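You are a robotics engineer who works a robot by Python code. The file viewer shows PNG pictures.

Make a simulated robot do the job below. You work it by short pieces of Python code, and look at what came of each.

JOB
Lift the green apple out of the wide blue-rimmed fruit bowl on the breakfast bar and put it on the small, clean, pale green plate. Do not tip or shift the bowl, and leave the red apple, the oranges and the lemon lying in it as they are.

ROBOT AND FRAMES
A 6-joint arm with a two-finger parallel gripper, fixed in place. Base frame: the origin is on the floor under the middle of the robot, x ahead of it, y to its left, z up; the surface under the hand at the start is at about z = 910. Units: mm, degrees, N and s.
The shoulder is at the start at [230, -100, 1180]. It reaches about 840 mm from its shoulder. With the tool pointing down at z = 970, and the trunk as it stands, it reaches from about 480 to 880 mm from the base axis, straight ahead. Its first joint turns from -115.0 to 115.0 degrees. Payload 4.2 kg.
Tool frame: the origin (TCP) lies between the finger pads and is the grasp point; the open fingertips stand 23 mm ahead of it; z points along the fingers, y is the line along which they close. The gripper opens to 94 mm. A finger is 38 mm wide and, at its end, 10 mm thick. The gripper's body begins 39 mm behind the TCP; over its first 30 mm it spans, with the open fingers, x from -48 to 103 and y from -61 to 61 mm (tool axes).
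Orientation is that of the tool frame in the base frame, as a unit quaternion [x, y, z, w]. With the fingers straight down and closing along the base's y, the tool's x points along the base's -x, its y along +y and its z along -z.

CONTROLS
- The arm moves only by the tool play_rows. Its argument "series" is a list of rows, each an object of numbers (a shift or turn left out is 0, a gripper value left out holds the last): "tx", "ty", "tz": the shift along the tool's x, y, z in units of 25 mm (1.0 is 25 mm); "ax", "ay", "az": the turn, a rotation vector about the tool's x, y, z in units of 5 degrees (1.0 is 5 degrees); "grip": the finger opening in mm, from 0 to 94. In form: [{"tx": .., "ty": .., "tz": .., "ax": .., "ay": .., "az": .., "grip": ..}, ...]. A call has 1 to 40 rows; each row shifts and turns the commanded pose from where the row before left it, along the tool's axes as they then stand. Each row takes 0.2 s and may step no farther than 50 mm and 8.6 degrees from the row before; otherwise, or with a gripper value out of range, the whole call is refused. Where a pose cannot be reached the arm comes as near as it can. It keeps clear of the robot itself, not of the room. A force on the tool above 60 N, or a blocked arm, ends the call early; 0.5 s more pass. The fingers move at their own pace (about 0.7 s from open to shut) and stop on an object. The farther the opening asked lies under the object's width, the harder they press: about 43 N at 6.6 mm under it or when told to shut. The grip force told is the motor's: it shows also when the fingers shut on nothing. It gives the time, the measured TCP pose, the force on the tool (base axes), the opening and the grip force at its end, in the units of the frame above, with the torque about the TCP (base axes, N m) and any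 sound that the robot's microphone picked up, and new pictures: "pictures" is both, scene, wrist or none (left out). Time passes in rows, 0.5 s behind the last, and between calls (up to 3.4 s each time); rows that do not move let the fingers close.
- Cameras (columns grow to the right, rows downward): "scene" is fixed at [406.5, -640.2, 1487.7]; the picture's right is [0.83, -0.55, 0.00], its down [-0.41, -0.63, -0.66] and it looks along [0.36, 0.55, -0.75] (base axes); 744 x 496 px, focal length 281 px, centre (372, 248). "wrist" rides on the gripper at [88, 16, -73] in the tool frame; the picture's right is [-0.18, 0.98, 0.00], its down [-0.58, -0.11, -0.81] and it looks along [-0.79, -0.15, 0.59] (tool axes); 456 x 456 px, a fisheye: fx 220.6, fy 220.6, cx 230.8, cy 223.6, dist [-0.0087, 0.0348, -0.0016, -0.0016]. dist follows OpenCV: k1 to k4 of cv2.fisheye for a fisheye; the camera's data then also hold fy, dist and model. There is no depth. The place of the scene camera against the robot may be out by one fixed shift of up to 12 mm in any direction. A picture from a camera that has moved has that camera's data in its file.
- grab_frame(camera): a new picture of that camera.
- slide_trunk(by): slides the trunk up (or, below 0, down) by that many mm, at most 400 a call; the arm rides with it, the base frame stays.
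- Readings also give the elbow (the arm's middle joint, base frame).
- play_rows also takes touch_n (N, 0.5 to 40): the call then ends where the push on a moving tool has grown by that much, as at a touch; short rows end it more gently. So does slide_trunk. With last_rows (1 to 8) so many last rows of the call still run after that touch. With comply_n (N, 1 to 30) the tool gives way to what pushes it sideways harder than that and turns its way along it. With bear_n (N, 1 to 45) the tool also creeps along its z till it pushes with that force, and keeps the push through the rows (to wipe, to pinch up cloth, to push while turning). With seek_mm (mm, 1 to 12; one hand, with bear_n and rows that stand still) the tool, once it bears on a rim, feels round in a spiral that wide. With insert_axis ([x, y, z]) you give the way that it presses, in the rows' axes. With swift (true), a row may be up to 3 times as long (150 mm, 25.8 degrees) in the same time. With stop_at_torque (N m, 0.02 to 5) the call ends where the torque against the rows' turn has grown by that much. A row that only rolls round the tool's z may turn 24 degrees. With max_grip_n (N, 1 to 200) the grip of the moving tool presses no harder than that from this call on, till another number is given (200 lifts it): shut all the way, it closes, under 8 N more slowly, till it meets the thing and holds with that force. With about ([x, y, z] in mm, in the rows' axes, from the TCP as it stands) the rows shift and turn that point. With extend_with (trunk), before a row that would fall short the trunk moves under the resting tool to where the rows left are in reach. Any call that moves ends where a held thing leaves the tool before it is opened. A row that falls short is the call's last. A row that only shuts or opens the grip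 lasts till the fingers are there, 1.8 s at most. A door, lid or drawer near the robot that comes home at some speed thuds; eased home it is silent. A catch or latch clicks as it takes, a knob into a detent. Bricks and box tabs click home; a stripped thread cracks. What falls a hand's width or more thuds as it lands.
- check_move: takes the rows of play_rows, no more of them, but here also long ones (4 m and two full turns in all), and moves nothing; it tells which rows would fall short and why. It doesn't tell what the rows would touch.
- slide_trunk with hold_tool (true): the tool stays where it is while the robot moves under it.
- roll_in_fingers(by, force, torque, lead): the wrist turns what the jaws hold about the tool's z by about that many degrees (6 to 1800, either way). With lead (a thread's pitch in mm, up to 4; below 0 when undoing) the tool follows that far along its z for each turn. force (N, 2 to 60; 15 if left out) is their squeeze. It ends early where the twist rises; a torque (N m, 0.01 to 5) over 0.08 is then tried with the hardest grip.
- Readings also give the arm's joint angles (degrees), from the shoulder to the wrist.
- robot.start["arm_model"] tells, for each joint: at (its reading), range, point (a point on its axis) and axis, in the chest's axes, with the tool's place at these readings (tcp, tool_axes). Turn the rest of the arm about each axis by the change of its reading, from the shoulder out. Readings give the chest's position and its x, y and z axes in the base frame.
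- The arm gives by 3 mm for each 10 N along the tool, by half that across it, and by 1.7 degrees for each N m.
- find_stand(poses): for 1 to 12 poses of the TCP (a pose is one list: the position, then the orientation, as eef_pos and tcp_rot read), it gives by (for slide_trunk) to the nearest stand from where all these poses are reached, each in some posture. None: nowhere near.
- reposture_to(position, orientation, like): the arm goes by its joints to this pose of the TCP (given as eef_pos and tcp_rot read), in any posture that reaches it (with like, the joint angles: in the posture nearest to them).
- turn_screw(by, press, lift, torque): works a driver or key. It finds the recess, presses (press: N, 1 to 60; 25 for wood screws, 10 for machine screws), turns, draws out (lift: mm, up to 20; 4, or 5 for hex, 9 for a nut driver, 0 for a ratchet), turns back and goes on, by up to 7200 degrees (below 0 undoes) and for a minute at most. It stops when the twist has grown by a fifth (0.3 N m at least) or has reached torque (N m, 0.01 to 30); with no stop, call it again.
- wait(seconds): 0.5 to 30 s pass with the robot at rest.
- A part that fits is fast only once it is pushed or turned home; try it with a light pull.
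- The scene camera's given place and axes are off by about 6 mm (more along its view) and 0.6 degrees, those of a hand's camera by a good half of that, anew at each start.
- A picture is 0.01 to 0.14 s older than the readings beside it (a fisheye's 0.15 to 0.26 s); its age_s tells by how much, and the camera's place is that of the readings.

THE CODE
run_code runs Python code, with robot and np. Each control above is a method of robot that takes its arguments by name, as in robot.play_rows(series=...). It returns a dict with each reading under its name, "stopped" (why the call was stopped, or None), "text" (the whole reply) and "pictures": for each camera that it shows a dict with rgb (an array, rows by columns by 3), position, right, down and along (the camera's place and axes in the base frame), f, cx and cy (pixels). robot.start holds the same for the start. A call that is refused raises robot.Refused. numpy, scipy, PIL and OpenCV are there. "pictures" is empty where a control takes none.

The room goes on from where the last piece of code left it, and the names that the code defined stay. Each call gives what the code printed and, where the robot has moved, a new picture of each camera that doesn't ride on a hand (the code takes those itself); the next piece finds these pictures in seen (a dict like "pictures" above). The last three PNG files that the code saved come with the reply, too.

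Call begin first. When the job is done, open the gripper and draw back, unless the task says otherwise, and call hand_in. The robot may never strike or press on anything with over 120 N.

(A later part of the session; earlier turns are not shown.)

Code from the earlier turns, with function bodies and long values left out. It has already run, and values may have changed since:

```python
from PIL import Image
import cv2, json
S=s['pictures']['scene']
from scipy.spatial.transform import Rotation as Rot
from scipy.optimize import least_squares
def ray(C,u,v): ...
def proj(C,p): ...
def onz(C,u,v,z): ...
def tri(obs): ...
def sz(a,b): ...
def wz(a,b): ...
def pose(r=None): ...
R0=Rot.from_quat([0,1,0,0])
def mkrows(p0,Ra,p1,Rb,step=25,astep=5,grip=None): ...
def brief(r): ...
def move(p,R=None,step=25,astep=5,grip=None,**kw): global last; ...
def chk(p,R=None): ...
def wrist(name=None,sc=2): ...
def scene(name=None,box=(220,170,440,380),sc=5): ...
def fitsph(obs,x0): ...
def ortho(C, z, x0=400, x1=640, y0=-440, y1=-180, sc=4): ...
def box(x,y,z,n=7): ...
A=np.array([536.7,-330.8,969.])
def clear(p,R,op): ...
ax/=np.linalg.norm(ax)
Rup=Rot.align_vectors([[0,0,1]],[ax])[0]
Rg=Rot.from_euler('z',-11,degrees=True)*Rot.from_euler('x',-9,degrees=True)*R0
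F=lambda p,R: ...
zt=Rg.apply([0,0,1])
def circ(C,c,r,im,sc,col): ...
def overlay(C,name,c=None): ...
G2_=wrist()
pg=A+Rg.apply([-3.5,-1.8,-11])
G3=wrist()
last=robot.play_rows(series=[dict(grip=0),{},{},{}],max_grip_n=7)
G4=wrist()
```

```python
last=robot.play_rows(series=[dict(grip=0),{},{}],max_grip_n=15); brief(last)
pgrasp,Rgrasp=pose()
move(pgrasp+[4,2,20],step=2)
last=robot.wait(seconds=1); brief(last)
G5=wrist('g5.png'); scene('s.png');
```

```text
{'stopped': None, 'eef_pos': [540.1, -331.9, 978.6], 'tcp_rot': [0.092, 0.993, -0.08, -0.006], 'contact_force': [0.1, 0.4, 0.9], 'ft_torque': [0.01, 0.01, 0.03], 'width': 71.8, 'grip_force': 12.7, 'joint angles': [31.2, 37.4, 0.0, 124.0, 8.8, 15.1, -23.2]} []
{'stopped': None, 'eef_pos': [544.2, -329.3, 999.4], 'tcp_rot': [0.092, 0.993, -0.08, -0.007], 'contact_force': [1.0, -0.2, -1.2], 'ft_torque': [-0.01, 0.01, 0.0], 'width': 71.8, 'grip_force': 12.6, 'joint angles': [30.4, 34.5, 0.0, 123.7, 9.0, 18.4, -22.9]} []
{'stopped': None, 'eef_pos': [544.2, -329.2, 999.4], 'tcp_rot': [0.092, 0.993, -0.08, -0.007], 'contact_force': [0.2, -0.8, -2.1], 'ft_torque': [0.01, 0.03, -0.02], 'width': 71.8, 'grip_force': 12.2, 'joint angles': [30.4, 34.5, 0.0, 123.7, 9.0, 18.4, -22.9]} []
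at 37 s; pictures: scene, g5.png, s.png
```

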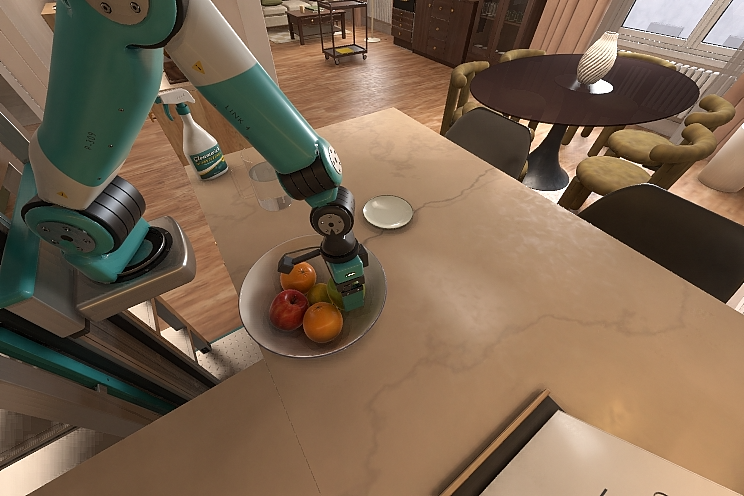

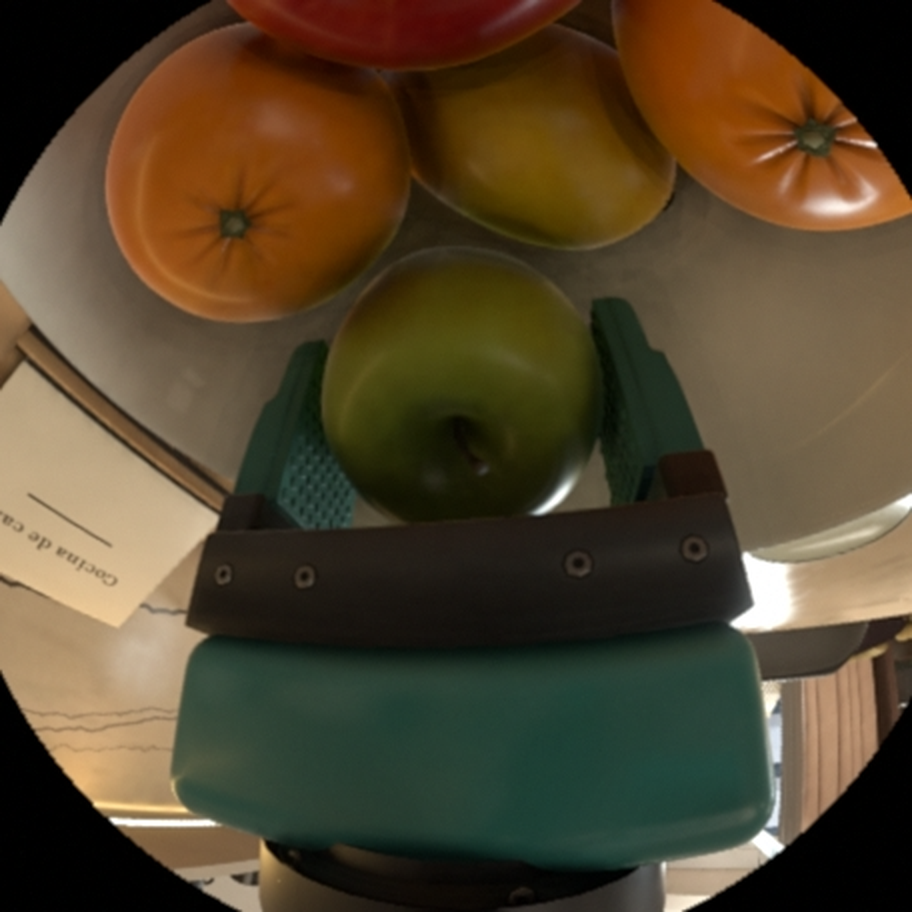

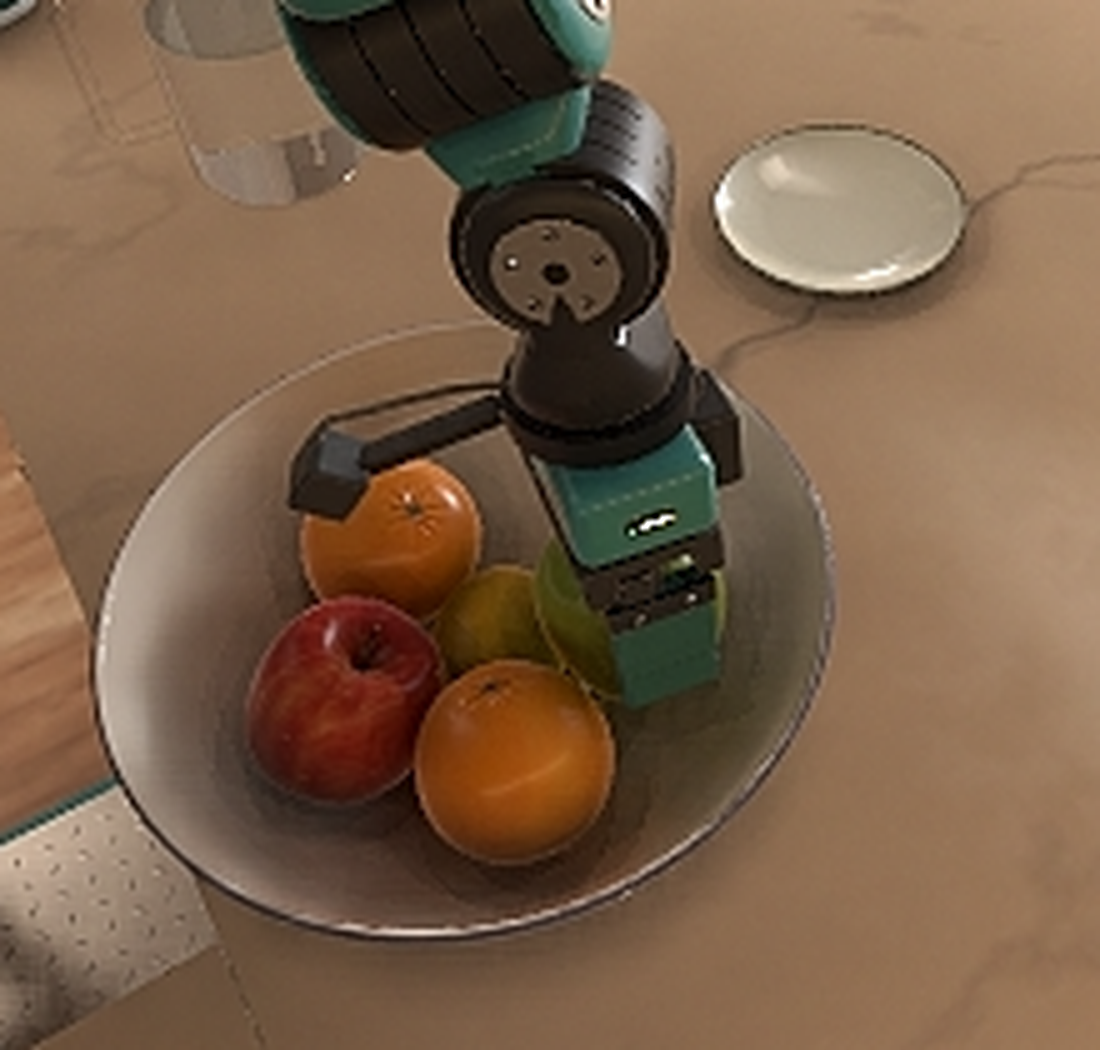

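```python
move(pgrasp+[8,4,115],step=8)
last=robot.wait(seconds=0.7); brief(last)
a_t=Rgrasp.inv().apply(A-pgrasp); ax_t=Rgrasp.inv().apply(ax); print(a_t,ax_t)
for yaw in (0,30,60,80,-30,-60):
    R=Rot.from_euler('z',yaw,degrees=True)*Rup*Rgrasp
    p=np.array([800.5,-124,950])-R.apply(a_t)
    print(yaw,p,R.apply([0,0,1]),robot.find_stand(poses=[F(p,R),F(p+[0,0,70],R)])['text']); chk(p+[0,0,70],R)
G6=wrist('g6.png'); scene('s.png');
```

```text
{'stopped': None, 'eef_pos': [548.0, -329.3, 1092.2], 'tcp_rot': [0.092, 0.993, -0.08, -0.006], 'contact_force': [0.6, -0.4, -1.4], 'ft_torque': [0.03, 0.0, 0.0], 'width': 71.8, 'grip_force': 12.5, 'joint angles': [29.9, 21.7, 0.0, 121.0, 10.3, 33.8, -25.3]} []
{'stopped': None, 'eef_pos': [547.8, -329.3, 1092.1], 'tcp_rot': [0.092, 0.993, -0.08, -0.006], 'contact_force': [0.9, 0.0, -1.3], 'ft_torque': [-0.01, 0.0, 0.0], 'width': 71.8, 'grip_force': 12.7, 'joint angles': [29.9, 21.7, 0.0, 121.0, 10.3, 33.8, -25.3]} []
[3.57 1.98 9.39] [ 0.35  0.02 -0.94]
0 [ 806.67 -127.17  957.54] [-0.34  0.07 -0.94] by: None
would fall short: row 14 (row 14: the arm can't take that pose from this posture; short by 8.0 mm and 1.0 degrees; another posture of the arm reaches the last pose; with extend_with the robot looks for a place from which the rows are in reach)
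30 [ 807.43 -123.66  957.54] [-0.33 -0.1  -0.94] by: None
would fall short: row 14 (row 14: the arm can't take that pose from this posture; short by 19.0 mm and 2.0 degrees; another posture of the arm reaches the last pose; with extend_with the robot looks for a place from which the rows are in reach)
60 [ 806.33 -120.24  957.54] [-0.23 -0.26 -0.94] by: None
would fall short: row 14 (row 14: the arm can't take that pose from this posture; short by 11.0 mm and 2.0 degrees; the last pose is in reach with the trunk moved by 50.0 mm; with extend_with the robot looks for a place from which the rows are in reach)
80 [ 804.69 -118.47  957.54] [-0.13 -0.32 -0.94] by: 0.0
every row is in reach
-30 [ 804.26 -129.83  957.54] [-0.26  0.23 -0.94] by: 0.0
would fall short: row 14 (row 14: the arm can't take that pose from this posture; short by 18.0 mm and 2.0 degrees; another posture of the arm reaches the last pose; with extend_with the robot looks for a place from which the rows are in reach)
-60 [ 800.84 -130.93  957.54] [-0.1   0.33 -0.94] by: 0.0
every row is in reach
at 41 s; pictures: scene, g6.png, s.png
```

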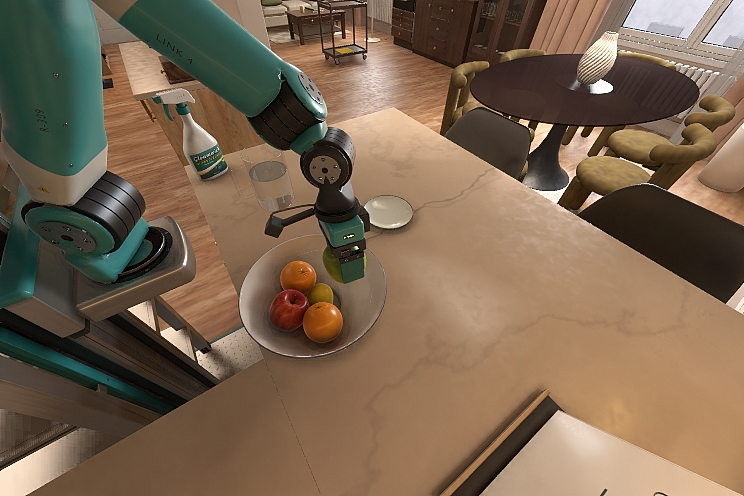

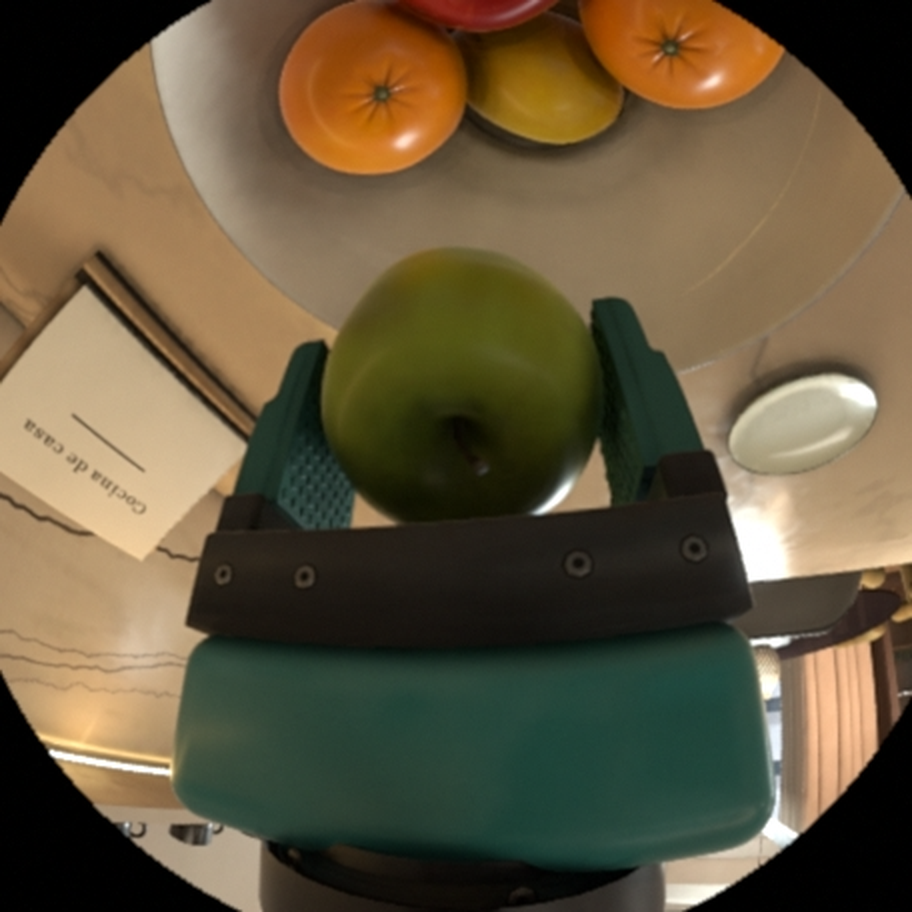

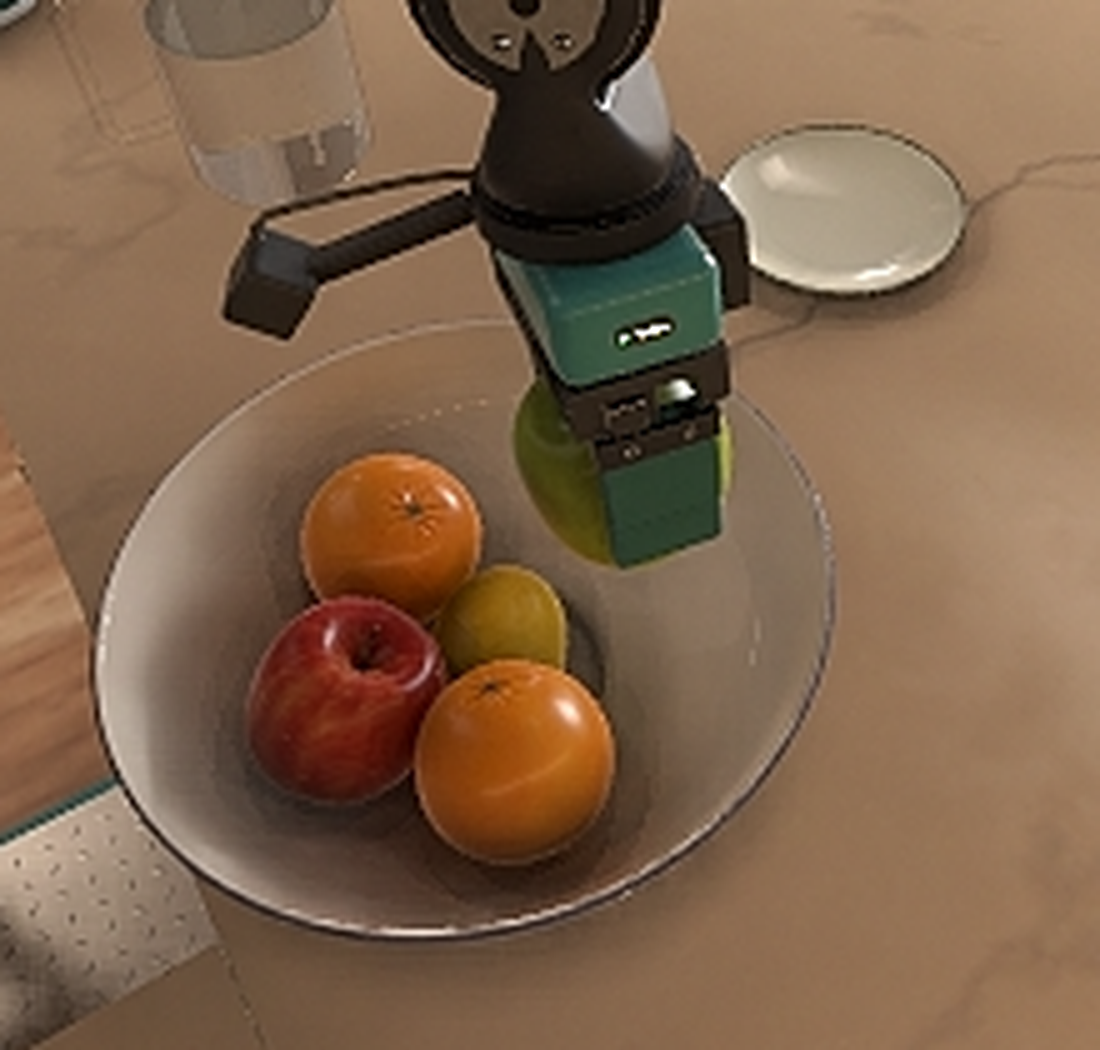

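```python
Rp=Rot.from_euler('z',88,degrees=True)*Rup*Rgrasp
pp=np.array([800.5,-124,950])-Rp.apply(a_t); print(pp)
chk([730,-190,1085],Rp)
move([730,-190,1085],Rp,step=12,astep=4)
last=robot.wait(seconds=0.5)
chk(pp+[0,0,45],Rp)
move(pp+[0,0,45],Rp,step=10)
last=robot.wait(seconds=0.7); brief(last)
H1=wrist('h1.png'); scene('s.png',(330,130,450,250),8);
```

```text
[ 803.88 -117.94  957.54]
every row is in reach
{'stopped': None, 'eef_pos': [731.1, -189.7, 1086.2], 'tcp_rot': [-0.626, 0.759, -0.102, -0.145], 'contact_force': [-1.0, 0.1, -1.9], 'ft_torque': [0.04, 0.0, -0.04], 'width': 71.8, 'grip_force': 12.4, 'joint angles': [-1.2, 42.3, 0.0, 87.4, 32.4, 51.7, -103.2]} []
every row is in reach
{'stopped': None, 'eef_pos': [803.8, -117.3, 1002.8], 'tcp_rot': [-0.625, 0.76, -0.102, -0.143], 'contact_force': [0.4, 0.3, -1.3], 'ft_torque': [0.04, -0.01, 0.03], 'width': 71.8, 'grip_force': 12.3, 'joint angles': [-8.4, 62.4, 0.0, 63.0, 36.4, 57.8, -101.0]} []
{'stopped': None, 'eef_pos': [803.7, -117.3, 1002.9], 'tcp_rot': [-0.625, 0.76, -0.102, -0.143], 'contact_force': [0.9, -0.4, -1.0], 'ft_torque': [0.02, 0.0, 0.0], 'width': 71.8, 'grip_force': 12.6, 'joint angles': [-8.4, 62.3, 0.0, 63.1, 36.3, 57.7, -101.0]} []
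at 50 s; pictures: scene, h1.png, s.png
```

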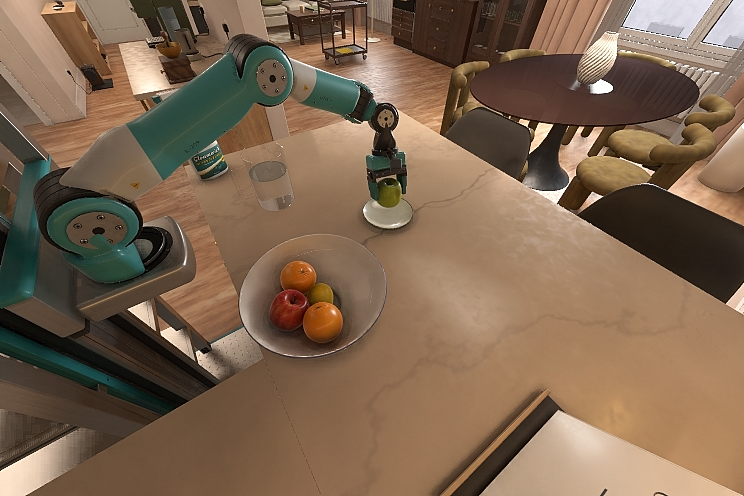

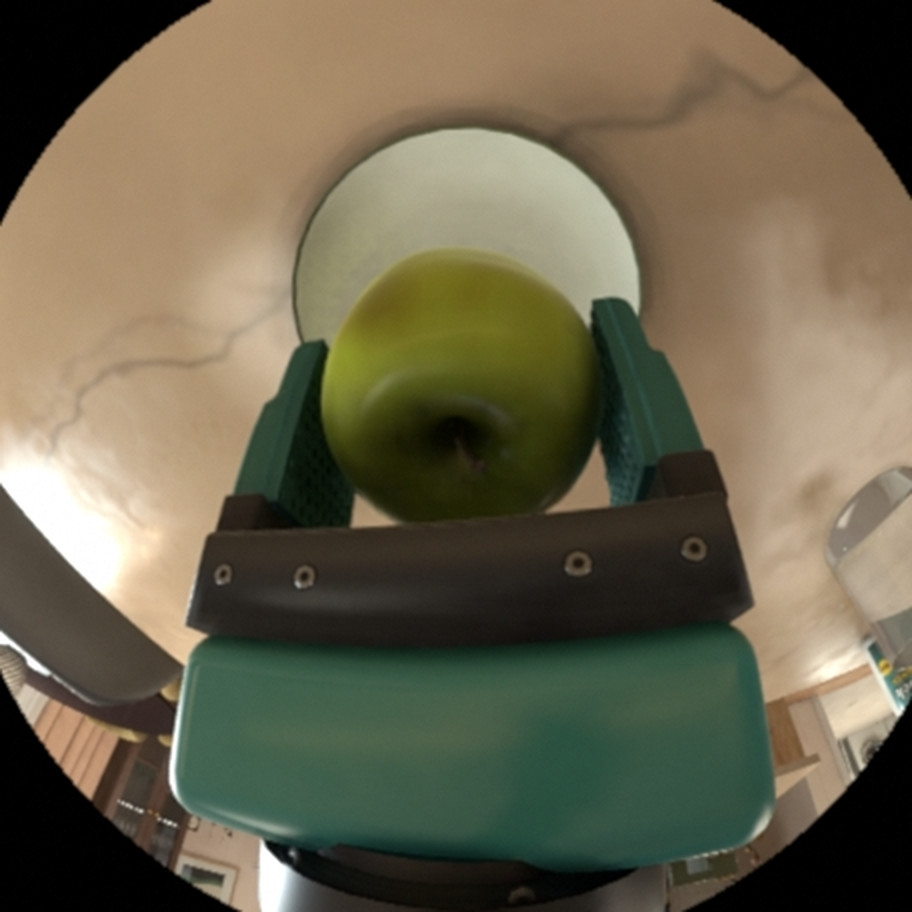

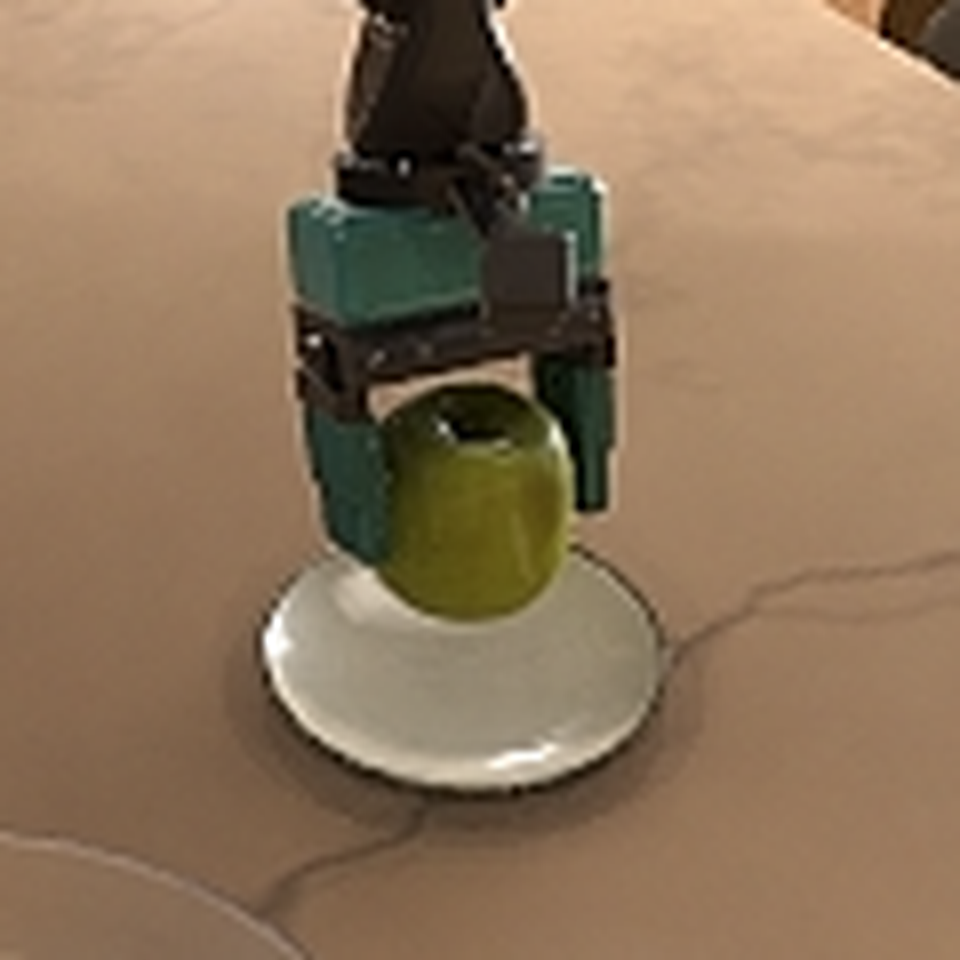

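```python
P=np.array([onz(H1,*wz(*p),923.7) for p in [(293,290),(300,335),(320,205),(390,145),(470,127),(560,153),(620,215),(641,290)]])
f=least_squares(lambda c:np.hypot(P[:,0]-c[0],P[:,1]-c[1])-c[2],[800,-124,73]); print(f.x)
move(pp+[0,0,14],Rp,step=4,touch_n=2.5)
if not last['stopped']:
    last=robot.wait(seconds=0.7); brief(last)
    move(pp+[0,0,-12],Rp,step=1,touch_n=2.5)
last=robot.wait(seconds=1); brief(last)
H2=wrist('h2.png'); scene('s.png',(330,130,450,250),8);
```

```text
[ 802.15 -127.74   74.49]
{'stopped': None, 'eef_pos': [803.6, -117.1, 972.0], 'tcp_rot': [-0.628, 0.758, -0.102, -0.144], 'contact_force': [-0.5, -0.4, -2.2], 'ft_torque': [0.0, 0.04, 0.02], 'width': 71.8, 'grip_force': 12.3, 'joint angles': [-8.1, 65.2, 0.0, 63.2, 33.7, 55.0, -98.5]} []
{'stopped': None, 'eef_pos': [803.6, -117.1, 972.1], 'tcp_rot': [-0.628, 0.758, -0.102, -0.143], 'contact_force': [0.1, 0.6, -1.4], 'ft_torque': [0.0, 0.02, -0.03], 'width': 71.8, 'grip_force': 12.1, 'joint angles': [-8.1, 65.1, 0.0, 63.3, 33.6, 54.9, -98.5]} []
{'stopped': "stopped in row 16: the force on the tool changed by as much as was asked; the commanded pose now lies on the row's line, as far along as the tool got", 'eef_pos': [802.2, -118.0, 959.3], 'tcp_rot': [-0.628, 0.758, -0.106, -0.14], 'contact_force': [0.1, 0.1, -2.1], 'ft_torque': [-0.01, -0.01, -0.03], 'width': 71.8, 'grip_force': 12.9, 'joint angles': [-8.1, 66.2, 0.0, 63.5, 32.8, 53.4, -97.3]} []
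{'stopped': None, 'eef_pos': [802.0, -118.6, 958.6], 'tcp_rot': [-0.628, 0.758, -0.107, -0.14], 'contact_force': [-0.4, 0.5, -0.6], 'ft_torque': [-0.03, 0.01, 0.0], 'width': 71.8, 'grip_force': 13.0, 'joint angles': [-8.1, 66.1, 0.0, 63.8, 32.7, 53.2, -97.1]} []
at 58 s; pictures: scene, h2.png, s.png
```

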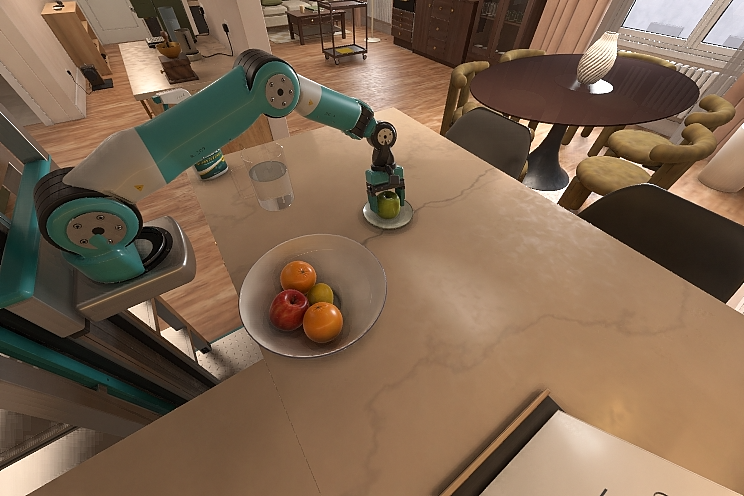

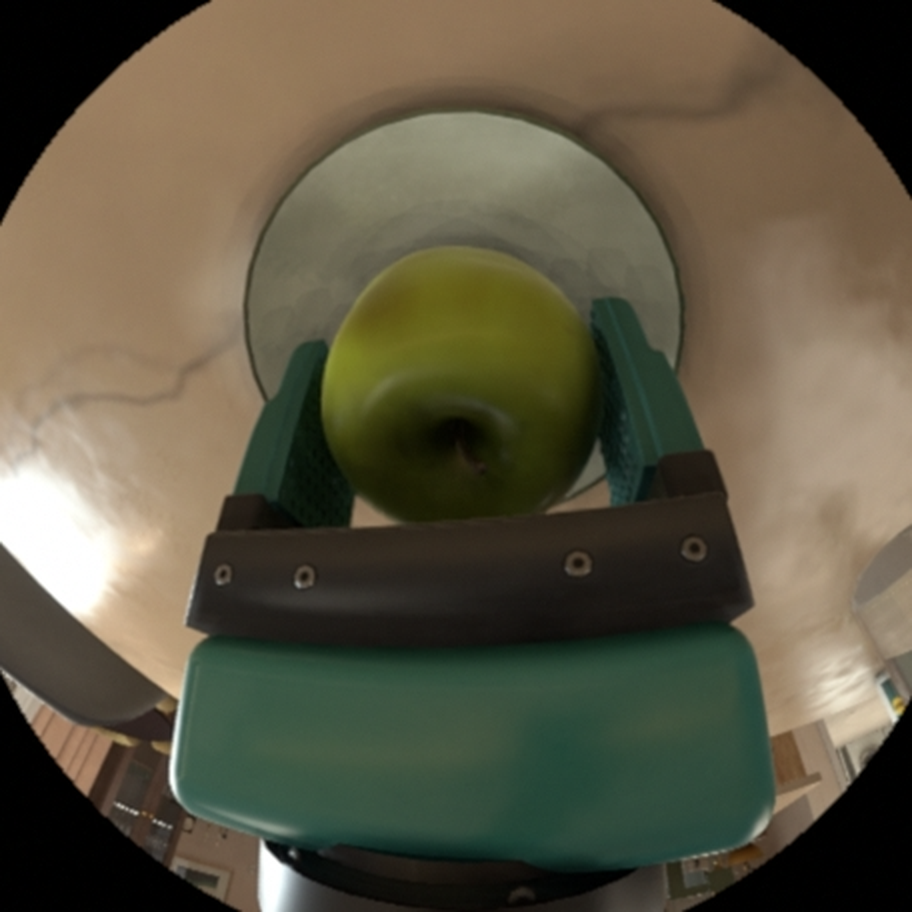

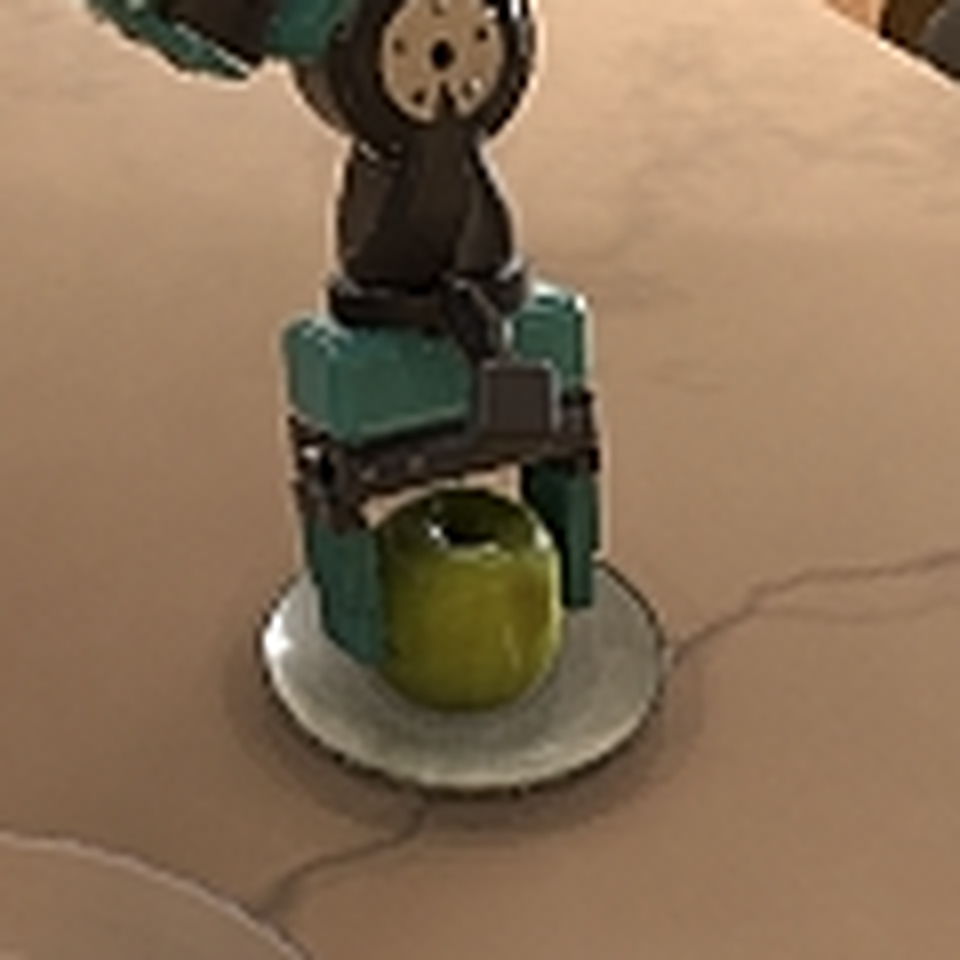

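```python
d=pose()[1].inv().apply([0,0,-0.4])/25
for i in range(6):
    last=robot.play_rows(series=[dict(tx=float(d[0]),ty=float(d[1]),tz=float(d[2]))])
    last=robot.wait(seconds=1.2); print(last['eef_pos'],last['contact_force'])
    if last['contact_force'][2]>0.3: break
```

```text
[802.0, -118.5, 958.5] [-0.1, 0.4, 0.2]
[802.0, -118.6, 958.5] [-0.9, 1.2, 0.5]
at 61 s; pictures: scene
```

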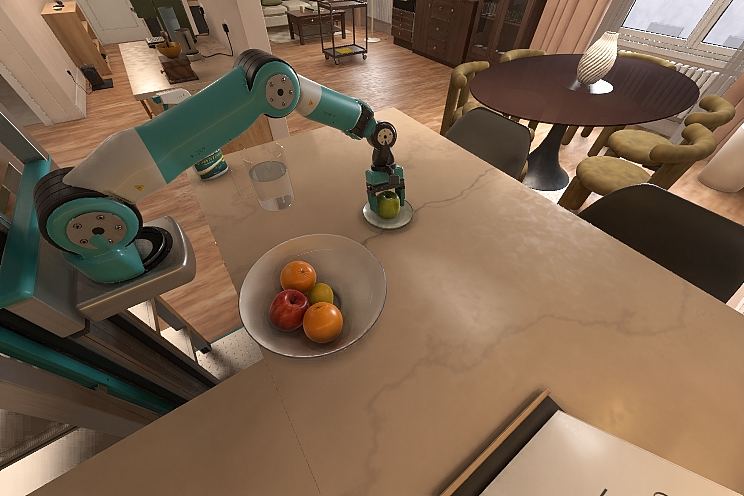

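```python
last=robot.play_rows(series=[dict(grip=77),{},{},dict(grip=82),{},dict(grip=92),{}]); brief(last)
last=robot.wait(seconds=1.5); brief(last)
H3=wrist('h3.png'); scene('s.png',(330,130,450,250),8);
```

```text
{'stopped': None, 'eef_pos': [802.1, -118.9, 958.3], 'tcp_rot': [-0.628, 0.759, -0.104, -0.138], 'contact_force': [-0.3, 0.0, -0.7], 'ft_torque': [0.0, 0.01, -0.01], 'width': 92.0, 'grip_force': 0.1, 'joint angles': [-7.8, 65.9, 0.0, 64.3, 31.8, 52.9, -96.5]} []
{'stopped': None, 'eef_pos': [802.1, -118.9, 958.3], 'tcp_rot': [-0.628, 0.759, -0.104, -0.138], 'contact_force': [-1.1, -0.2, 0.9], 'ft_torque': [0.04, -0.01, -0.01], 'width': 92.0, 'grip_force': 0.0, 'joint angles': [-7.8, 65.9, 0.0, 64.3, 31.8, 52.9, -96.5]} []
at 64 s; pictures: scene, h3.png, s.png
```

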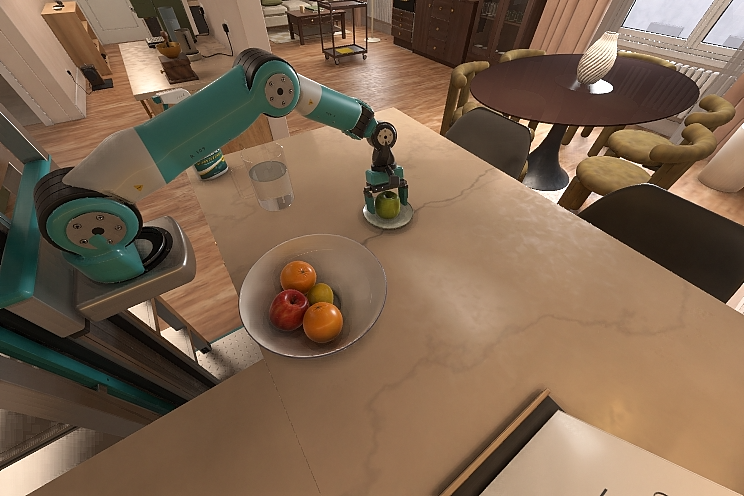

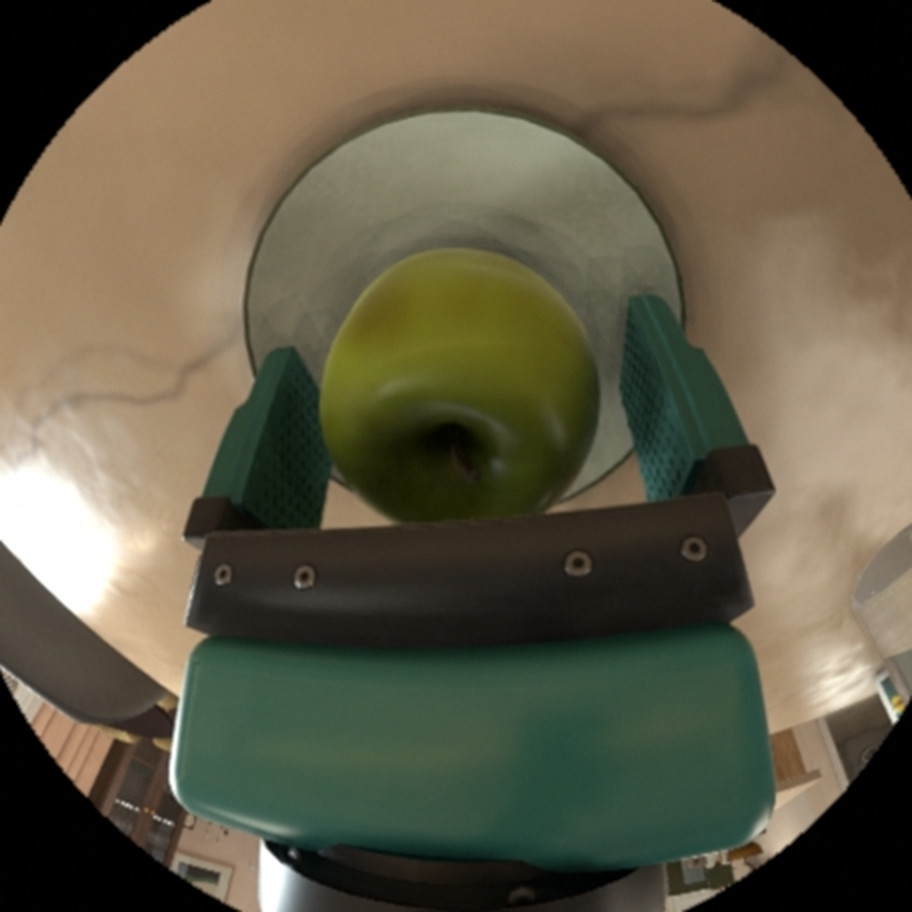

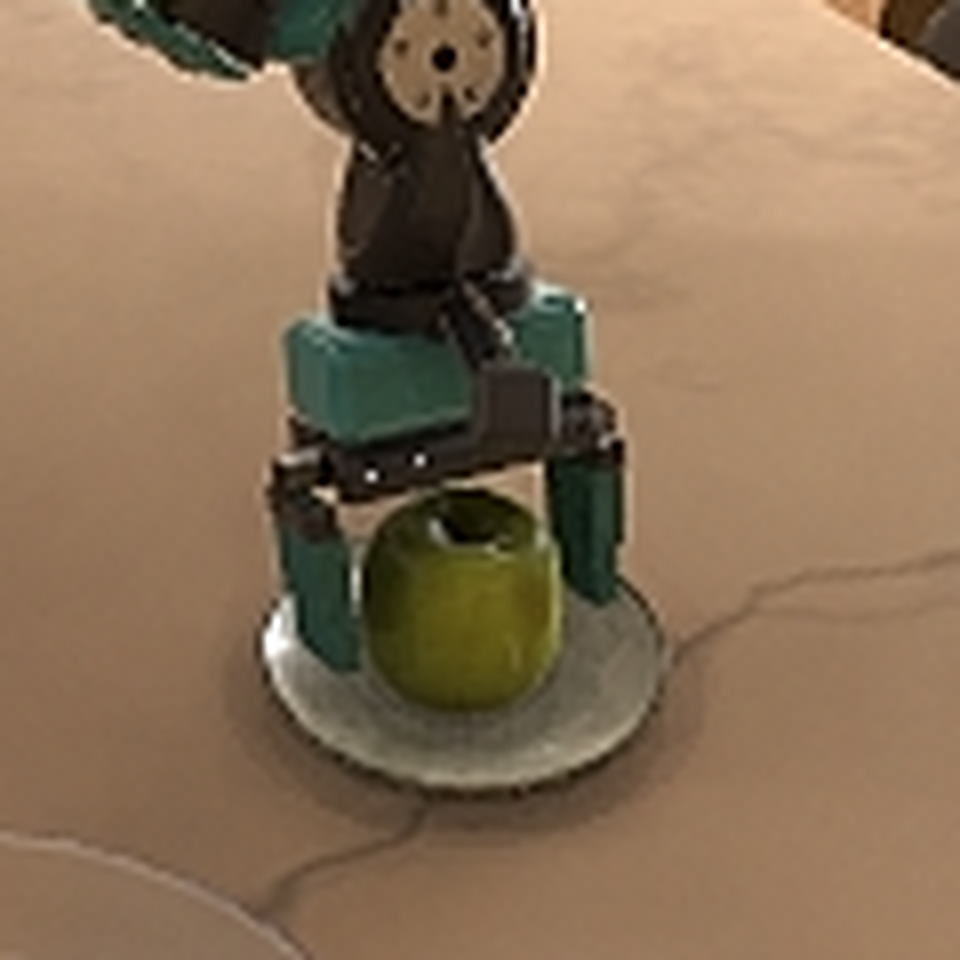

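```python
p,R=pose(); q=p-75*R.apply([0,0,1])+[-5,0,0]
chk(q,R); move(q,R,step=6)
last=robot.wait(seconds=0.5)
chk([640,-130,1170],R0); move([640,-130,1170],R0,step=20,astep=5)
last=robot.wait(seconds=3); brief(last)
E=wrist('e.png'); SE=scene()
b=(140,80,440,380)
Image.fromarray(np.hstack([np.array(Image.fromarray(C['rgb']).crop(b).resize((900,900),Image.LANCZOS)) for C in (S,SE)])).save('cmp.png')
df=np.abs(cv2.GaussianBlur(S['rgb'],(3,3),0).astype(int)-cv2.GaussianBlur(SE['rgb'],(3,3),0)).max(2)
Image.fromarray(np.clip(df*4,0,255).astype('uint8')).resize((1488,992)).save('df.png')
```

```text
every row is in reach
{'stopped': None, 'eef_pos': [803.1, -92.6, 1029.9], 'tcp_rot': [-0.628, 0.759, -0.104, -0.138], 'contact_force': [0.1, -0.7, -0.6], 'ft_torque': [-0.03, -0.04, -0.02], 'width': 92.0, 'grip_force': 0.1, 'joint angles': [-10.9, 60.1, 0.0, 62.6, 38.5, 60.1, -101.6]} []
every row is in reach
{'stopped': None, 'eef_pos': [640.4, -130.7, 1169.0], 'tcp_rot': [0.001, 1.0, -0.004, -0.004], 'contact_force': [-0.6, 0.2, 0.4], 'ft_torque': [0.03, -0.02, 0.02], 'width': 92.0, 'grip_force': 0.1, 'joint angles': [3.9, 17.8, 0.0, 108.9, 0.7, 53.7, -4.2]} []
{'stopped': None, 'eef_pos': [640.5, -130.8, 1168.8], 'tcp_rot': [0.0, 1.0, -0.004, -0.004], 'contact_force': [0.3, -0.2, 0.2], 'ft_torque': [-0.01, -0.02, 0.0], 'width': 92.0, 'grip_force': 0.1, 'joint angles': [3.9, 17.8, 0.0, 108.8, 0.7, 53.8, -4.3]} []
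at 75 s; pictures: scene, e.png, cmp.png, df.png
```

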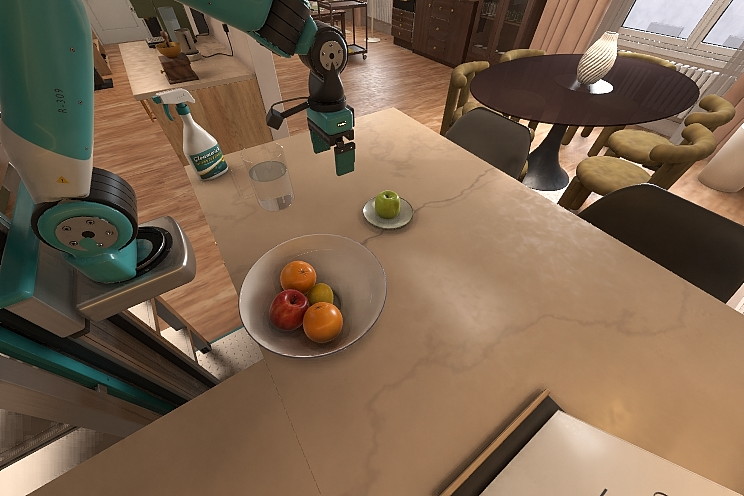

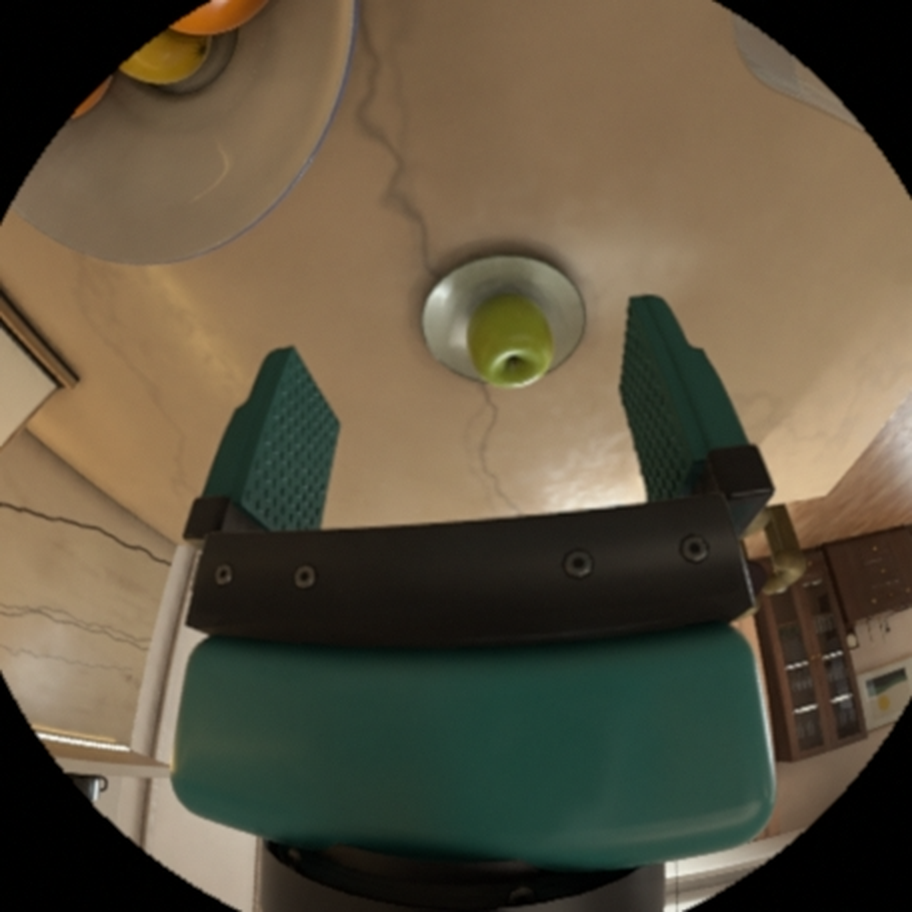

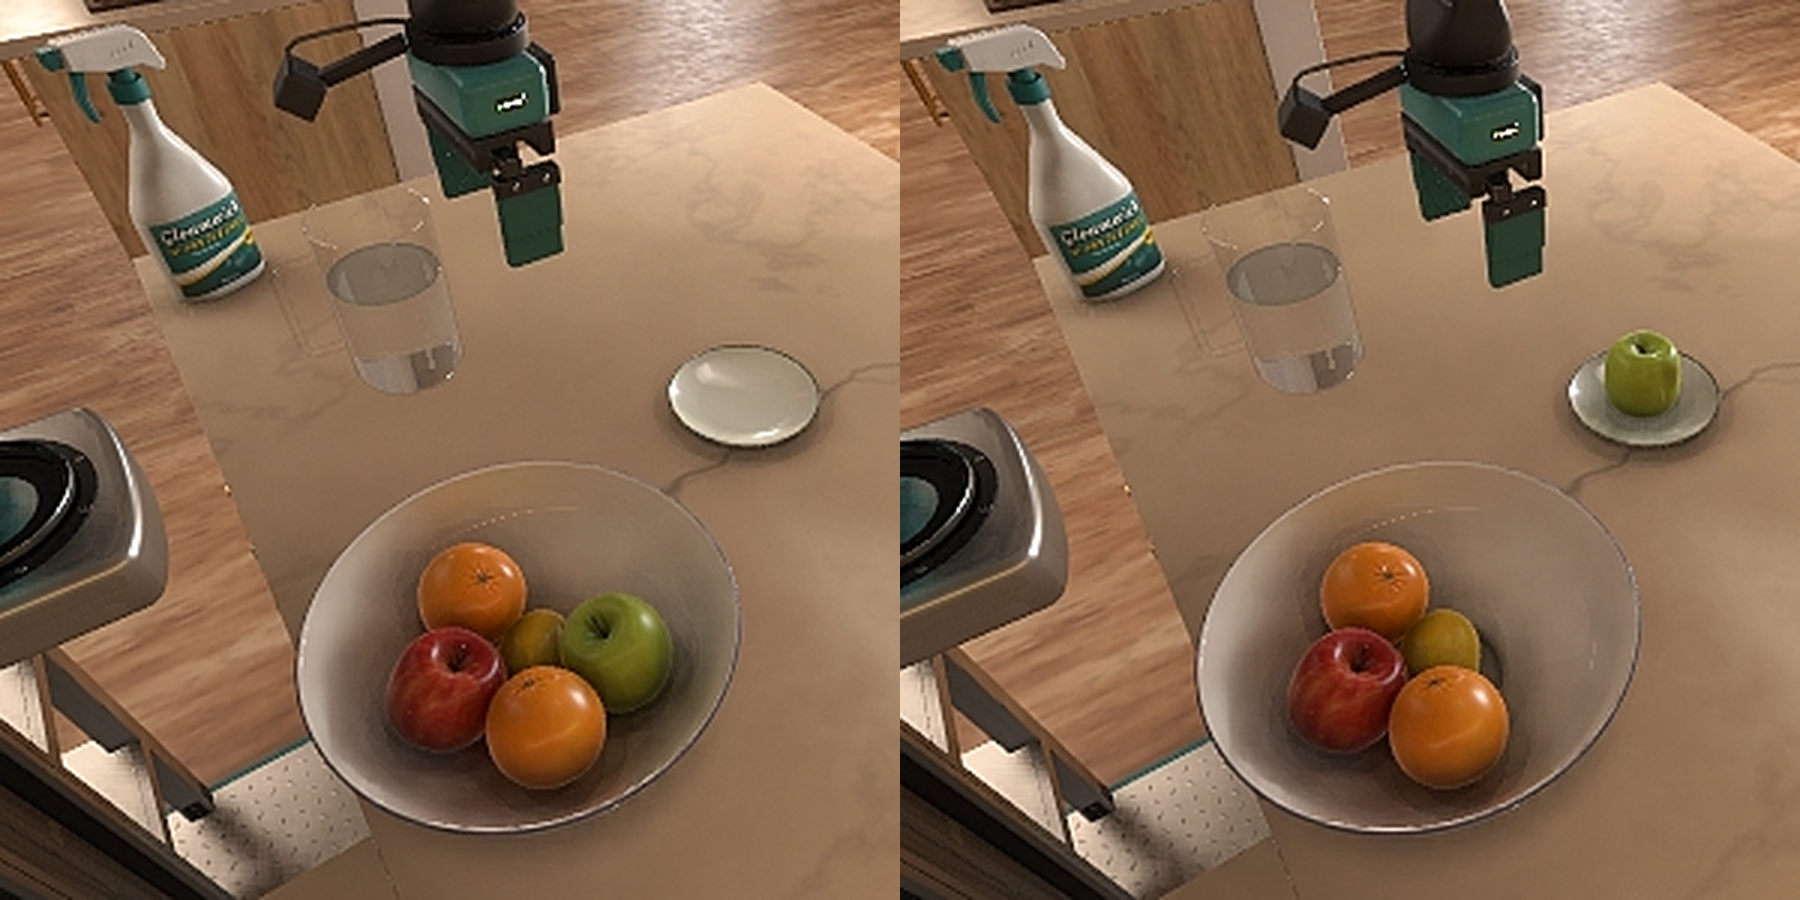

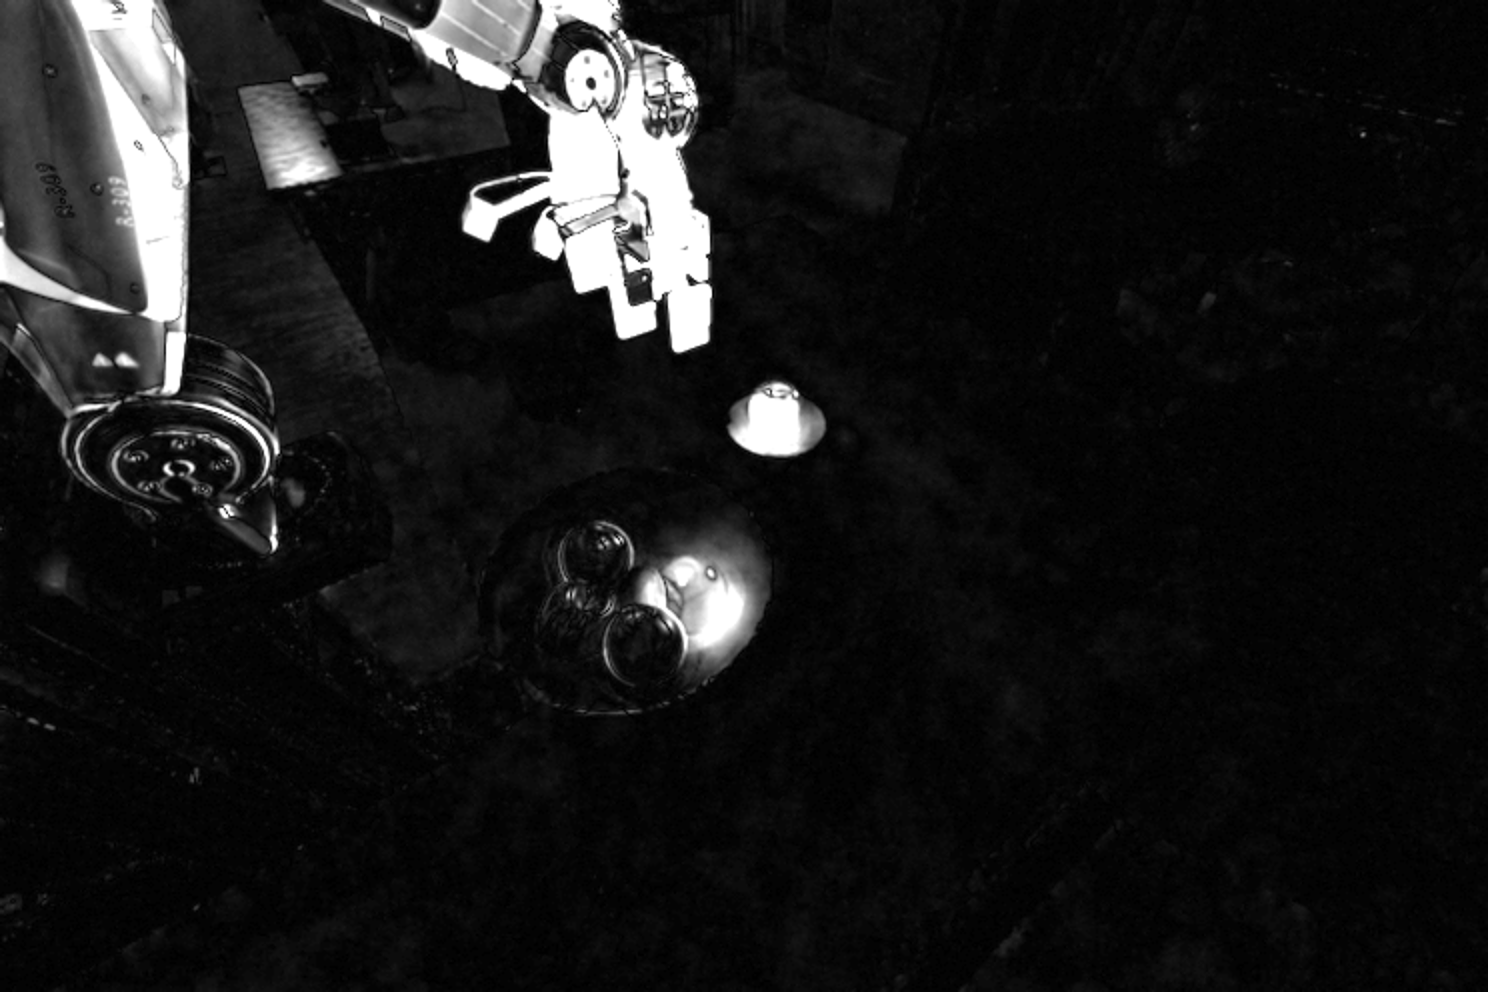

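Request:
hand_in()

```text
Handed in.
```

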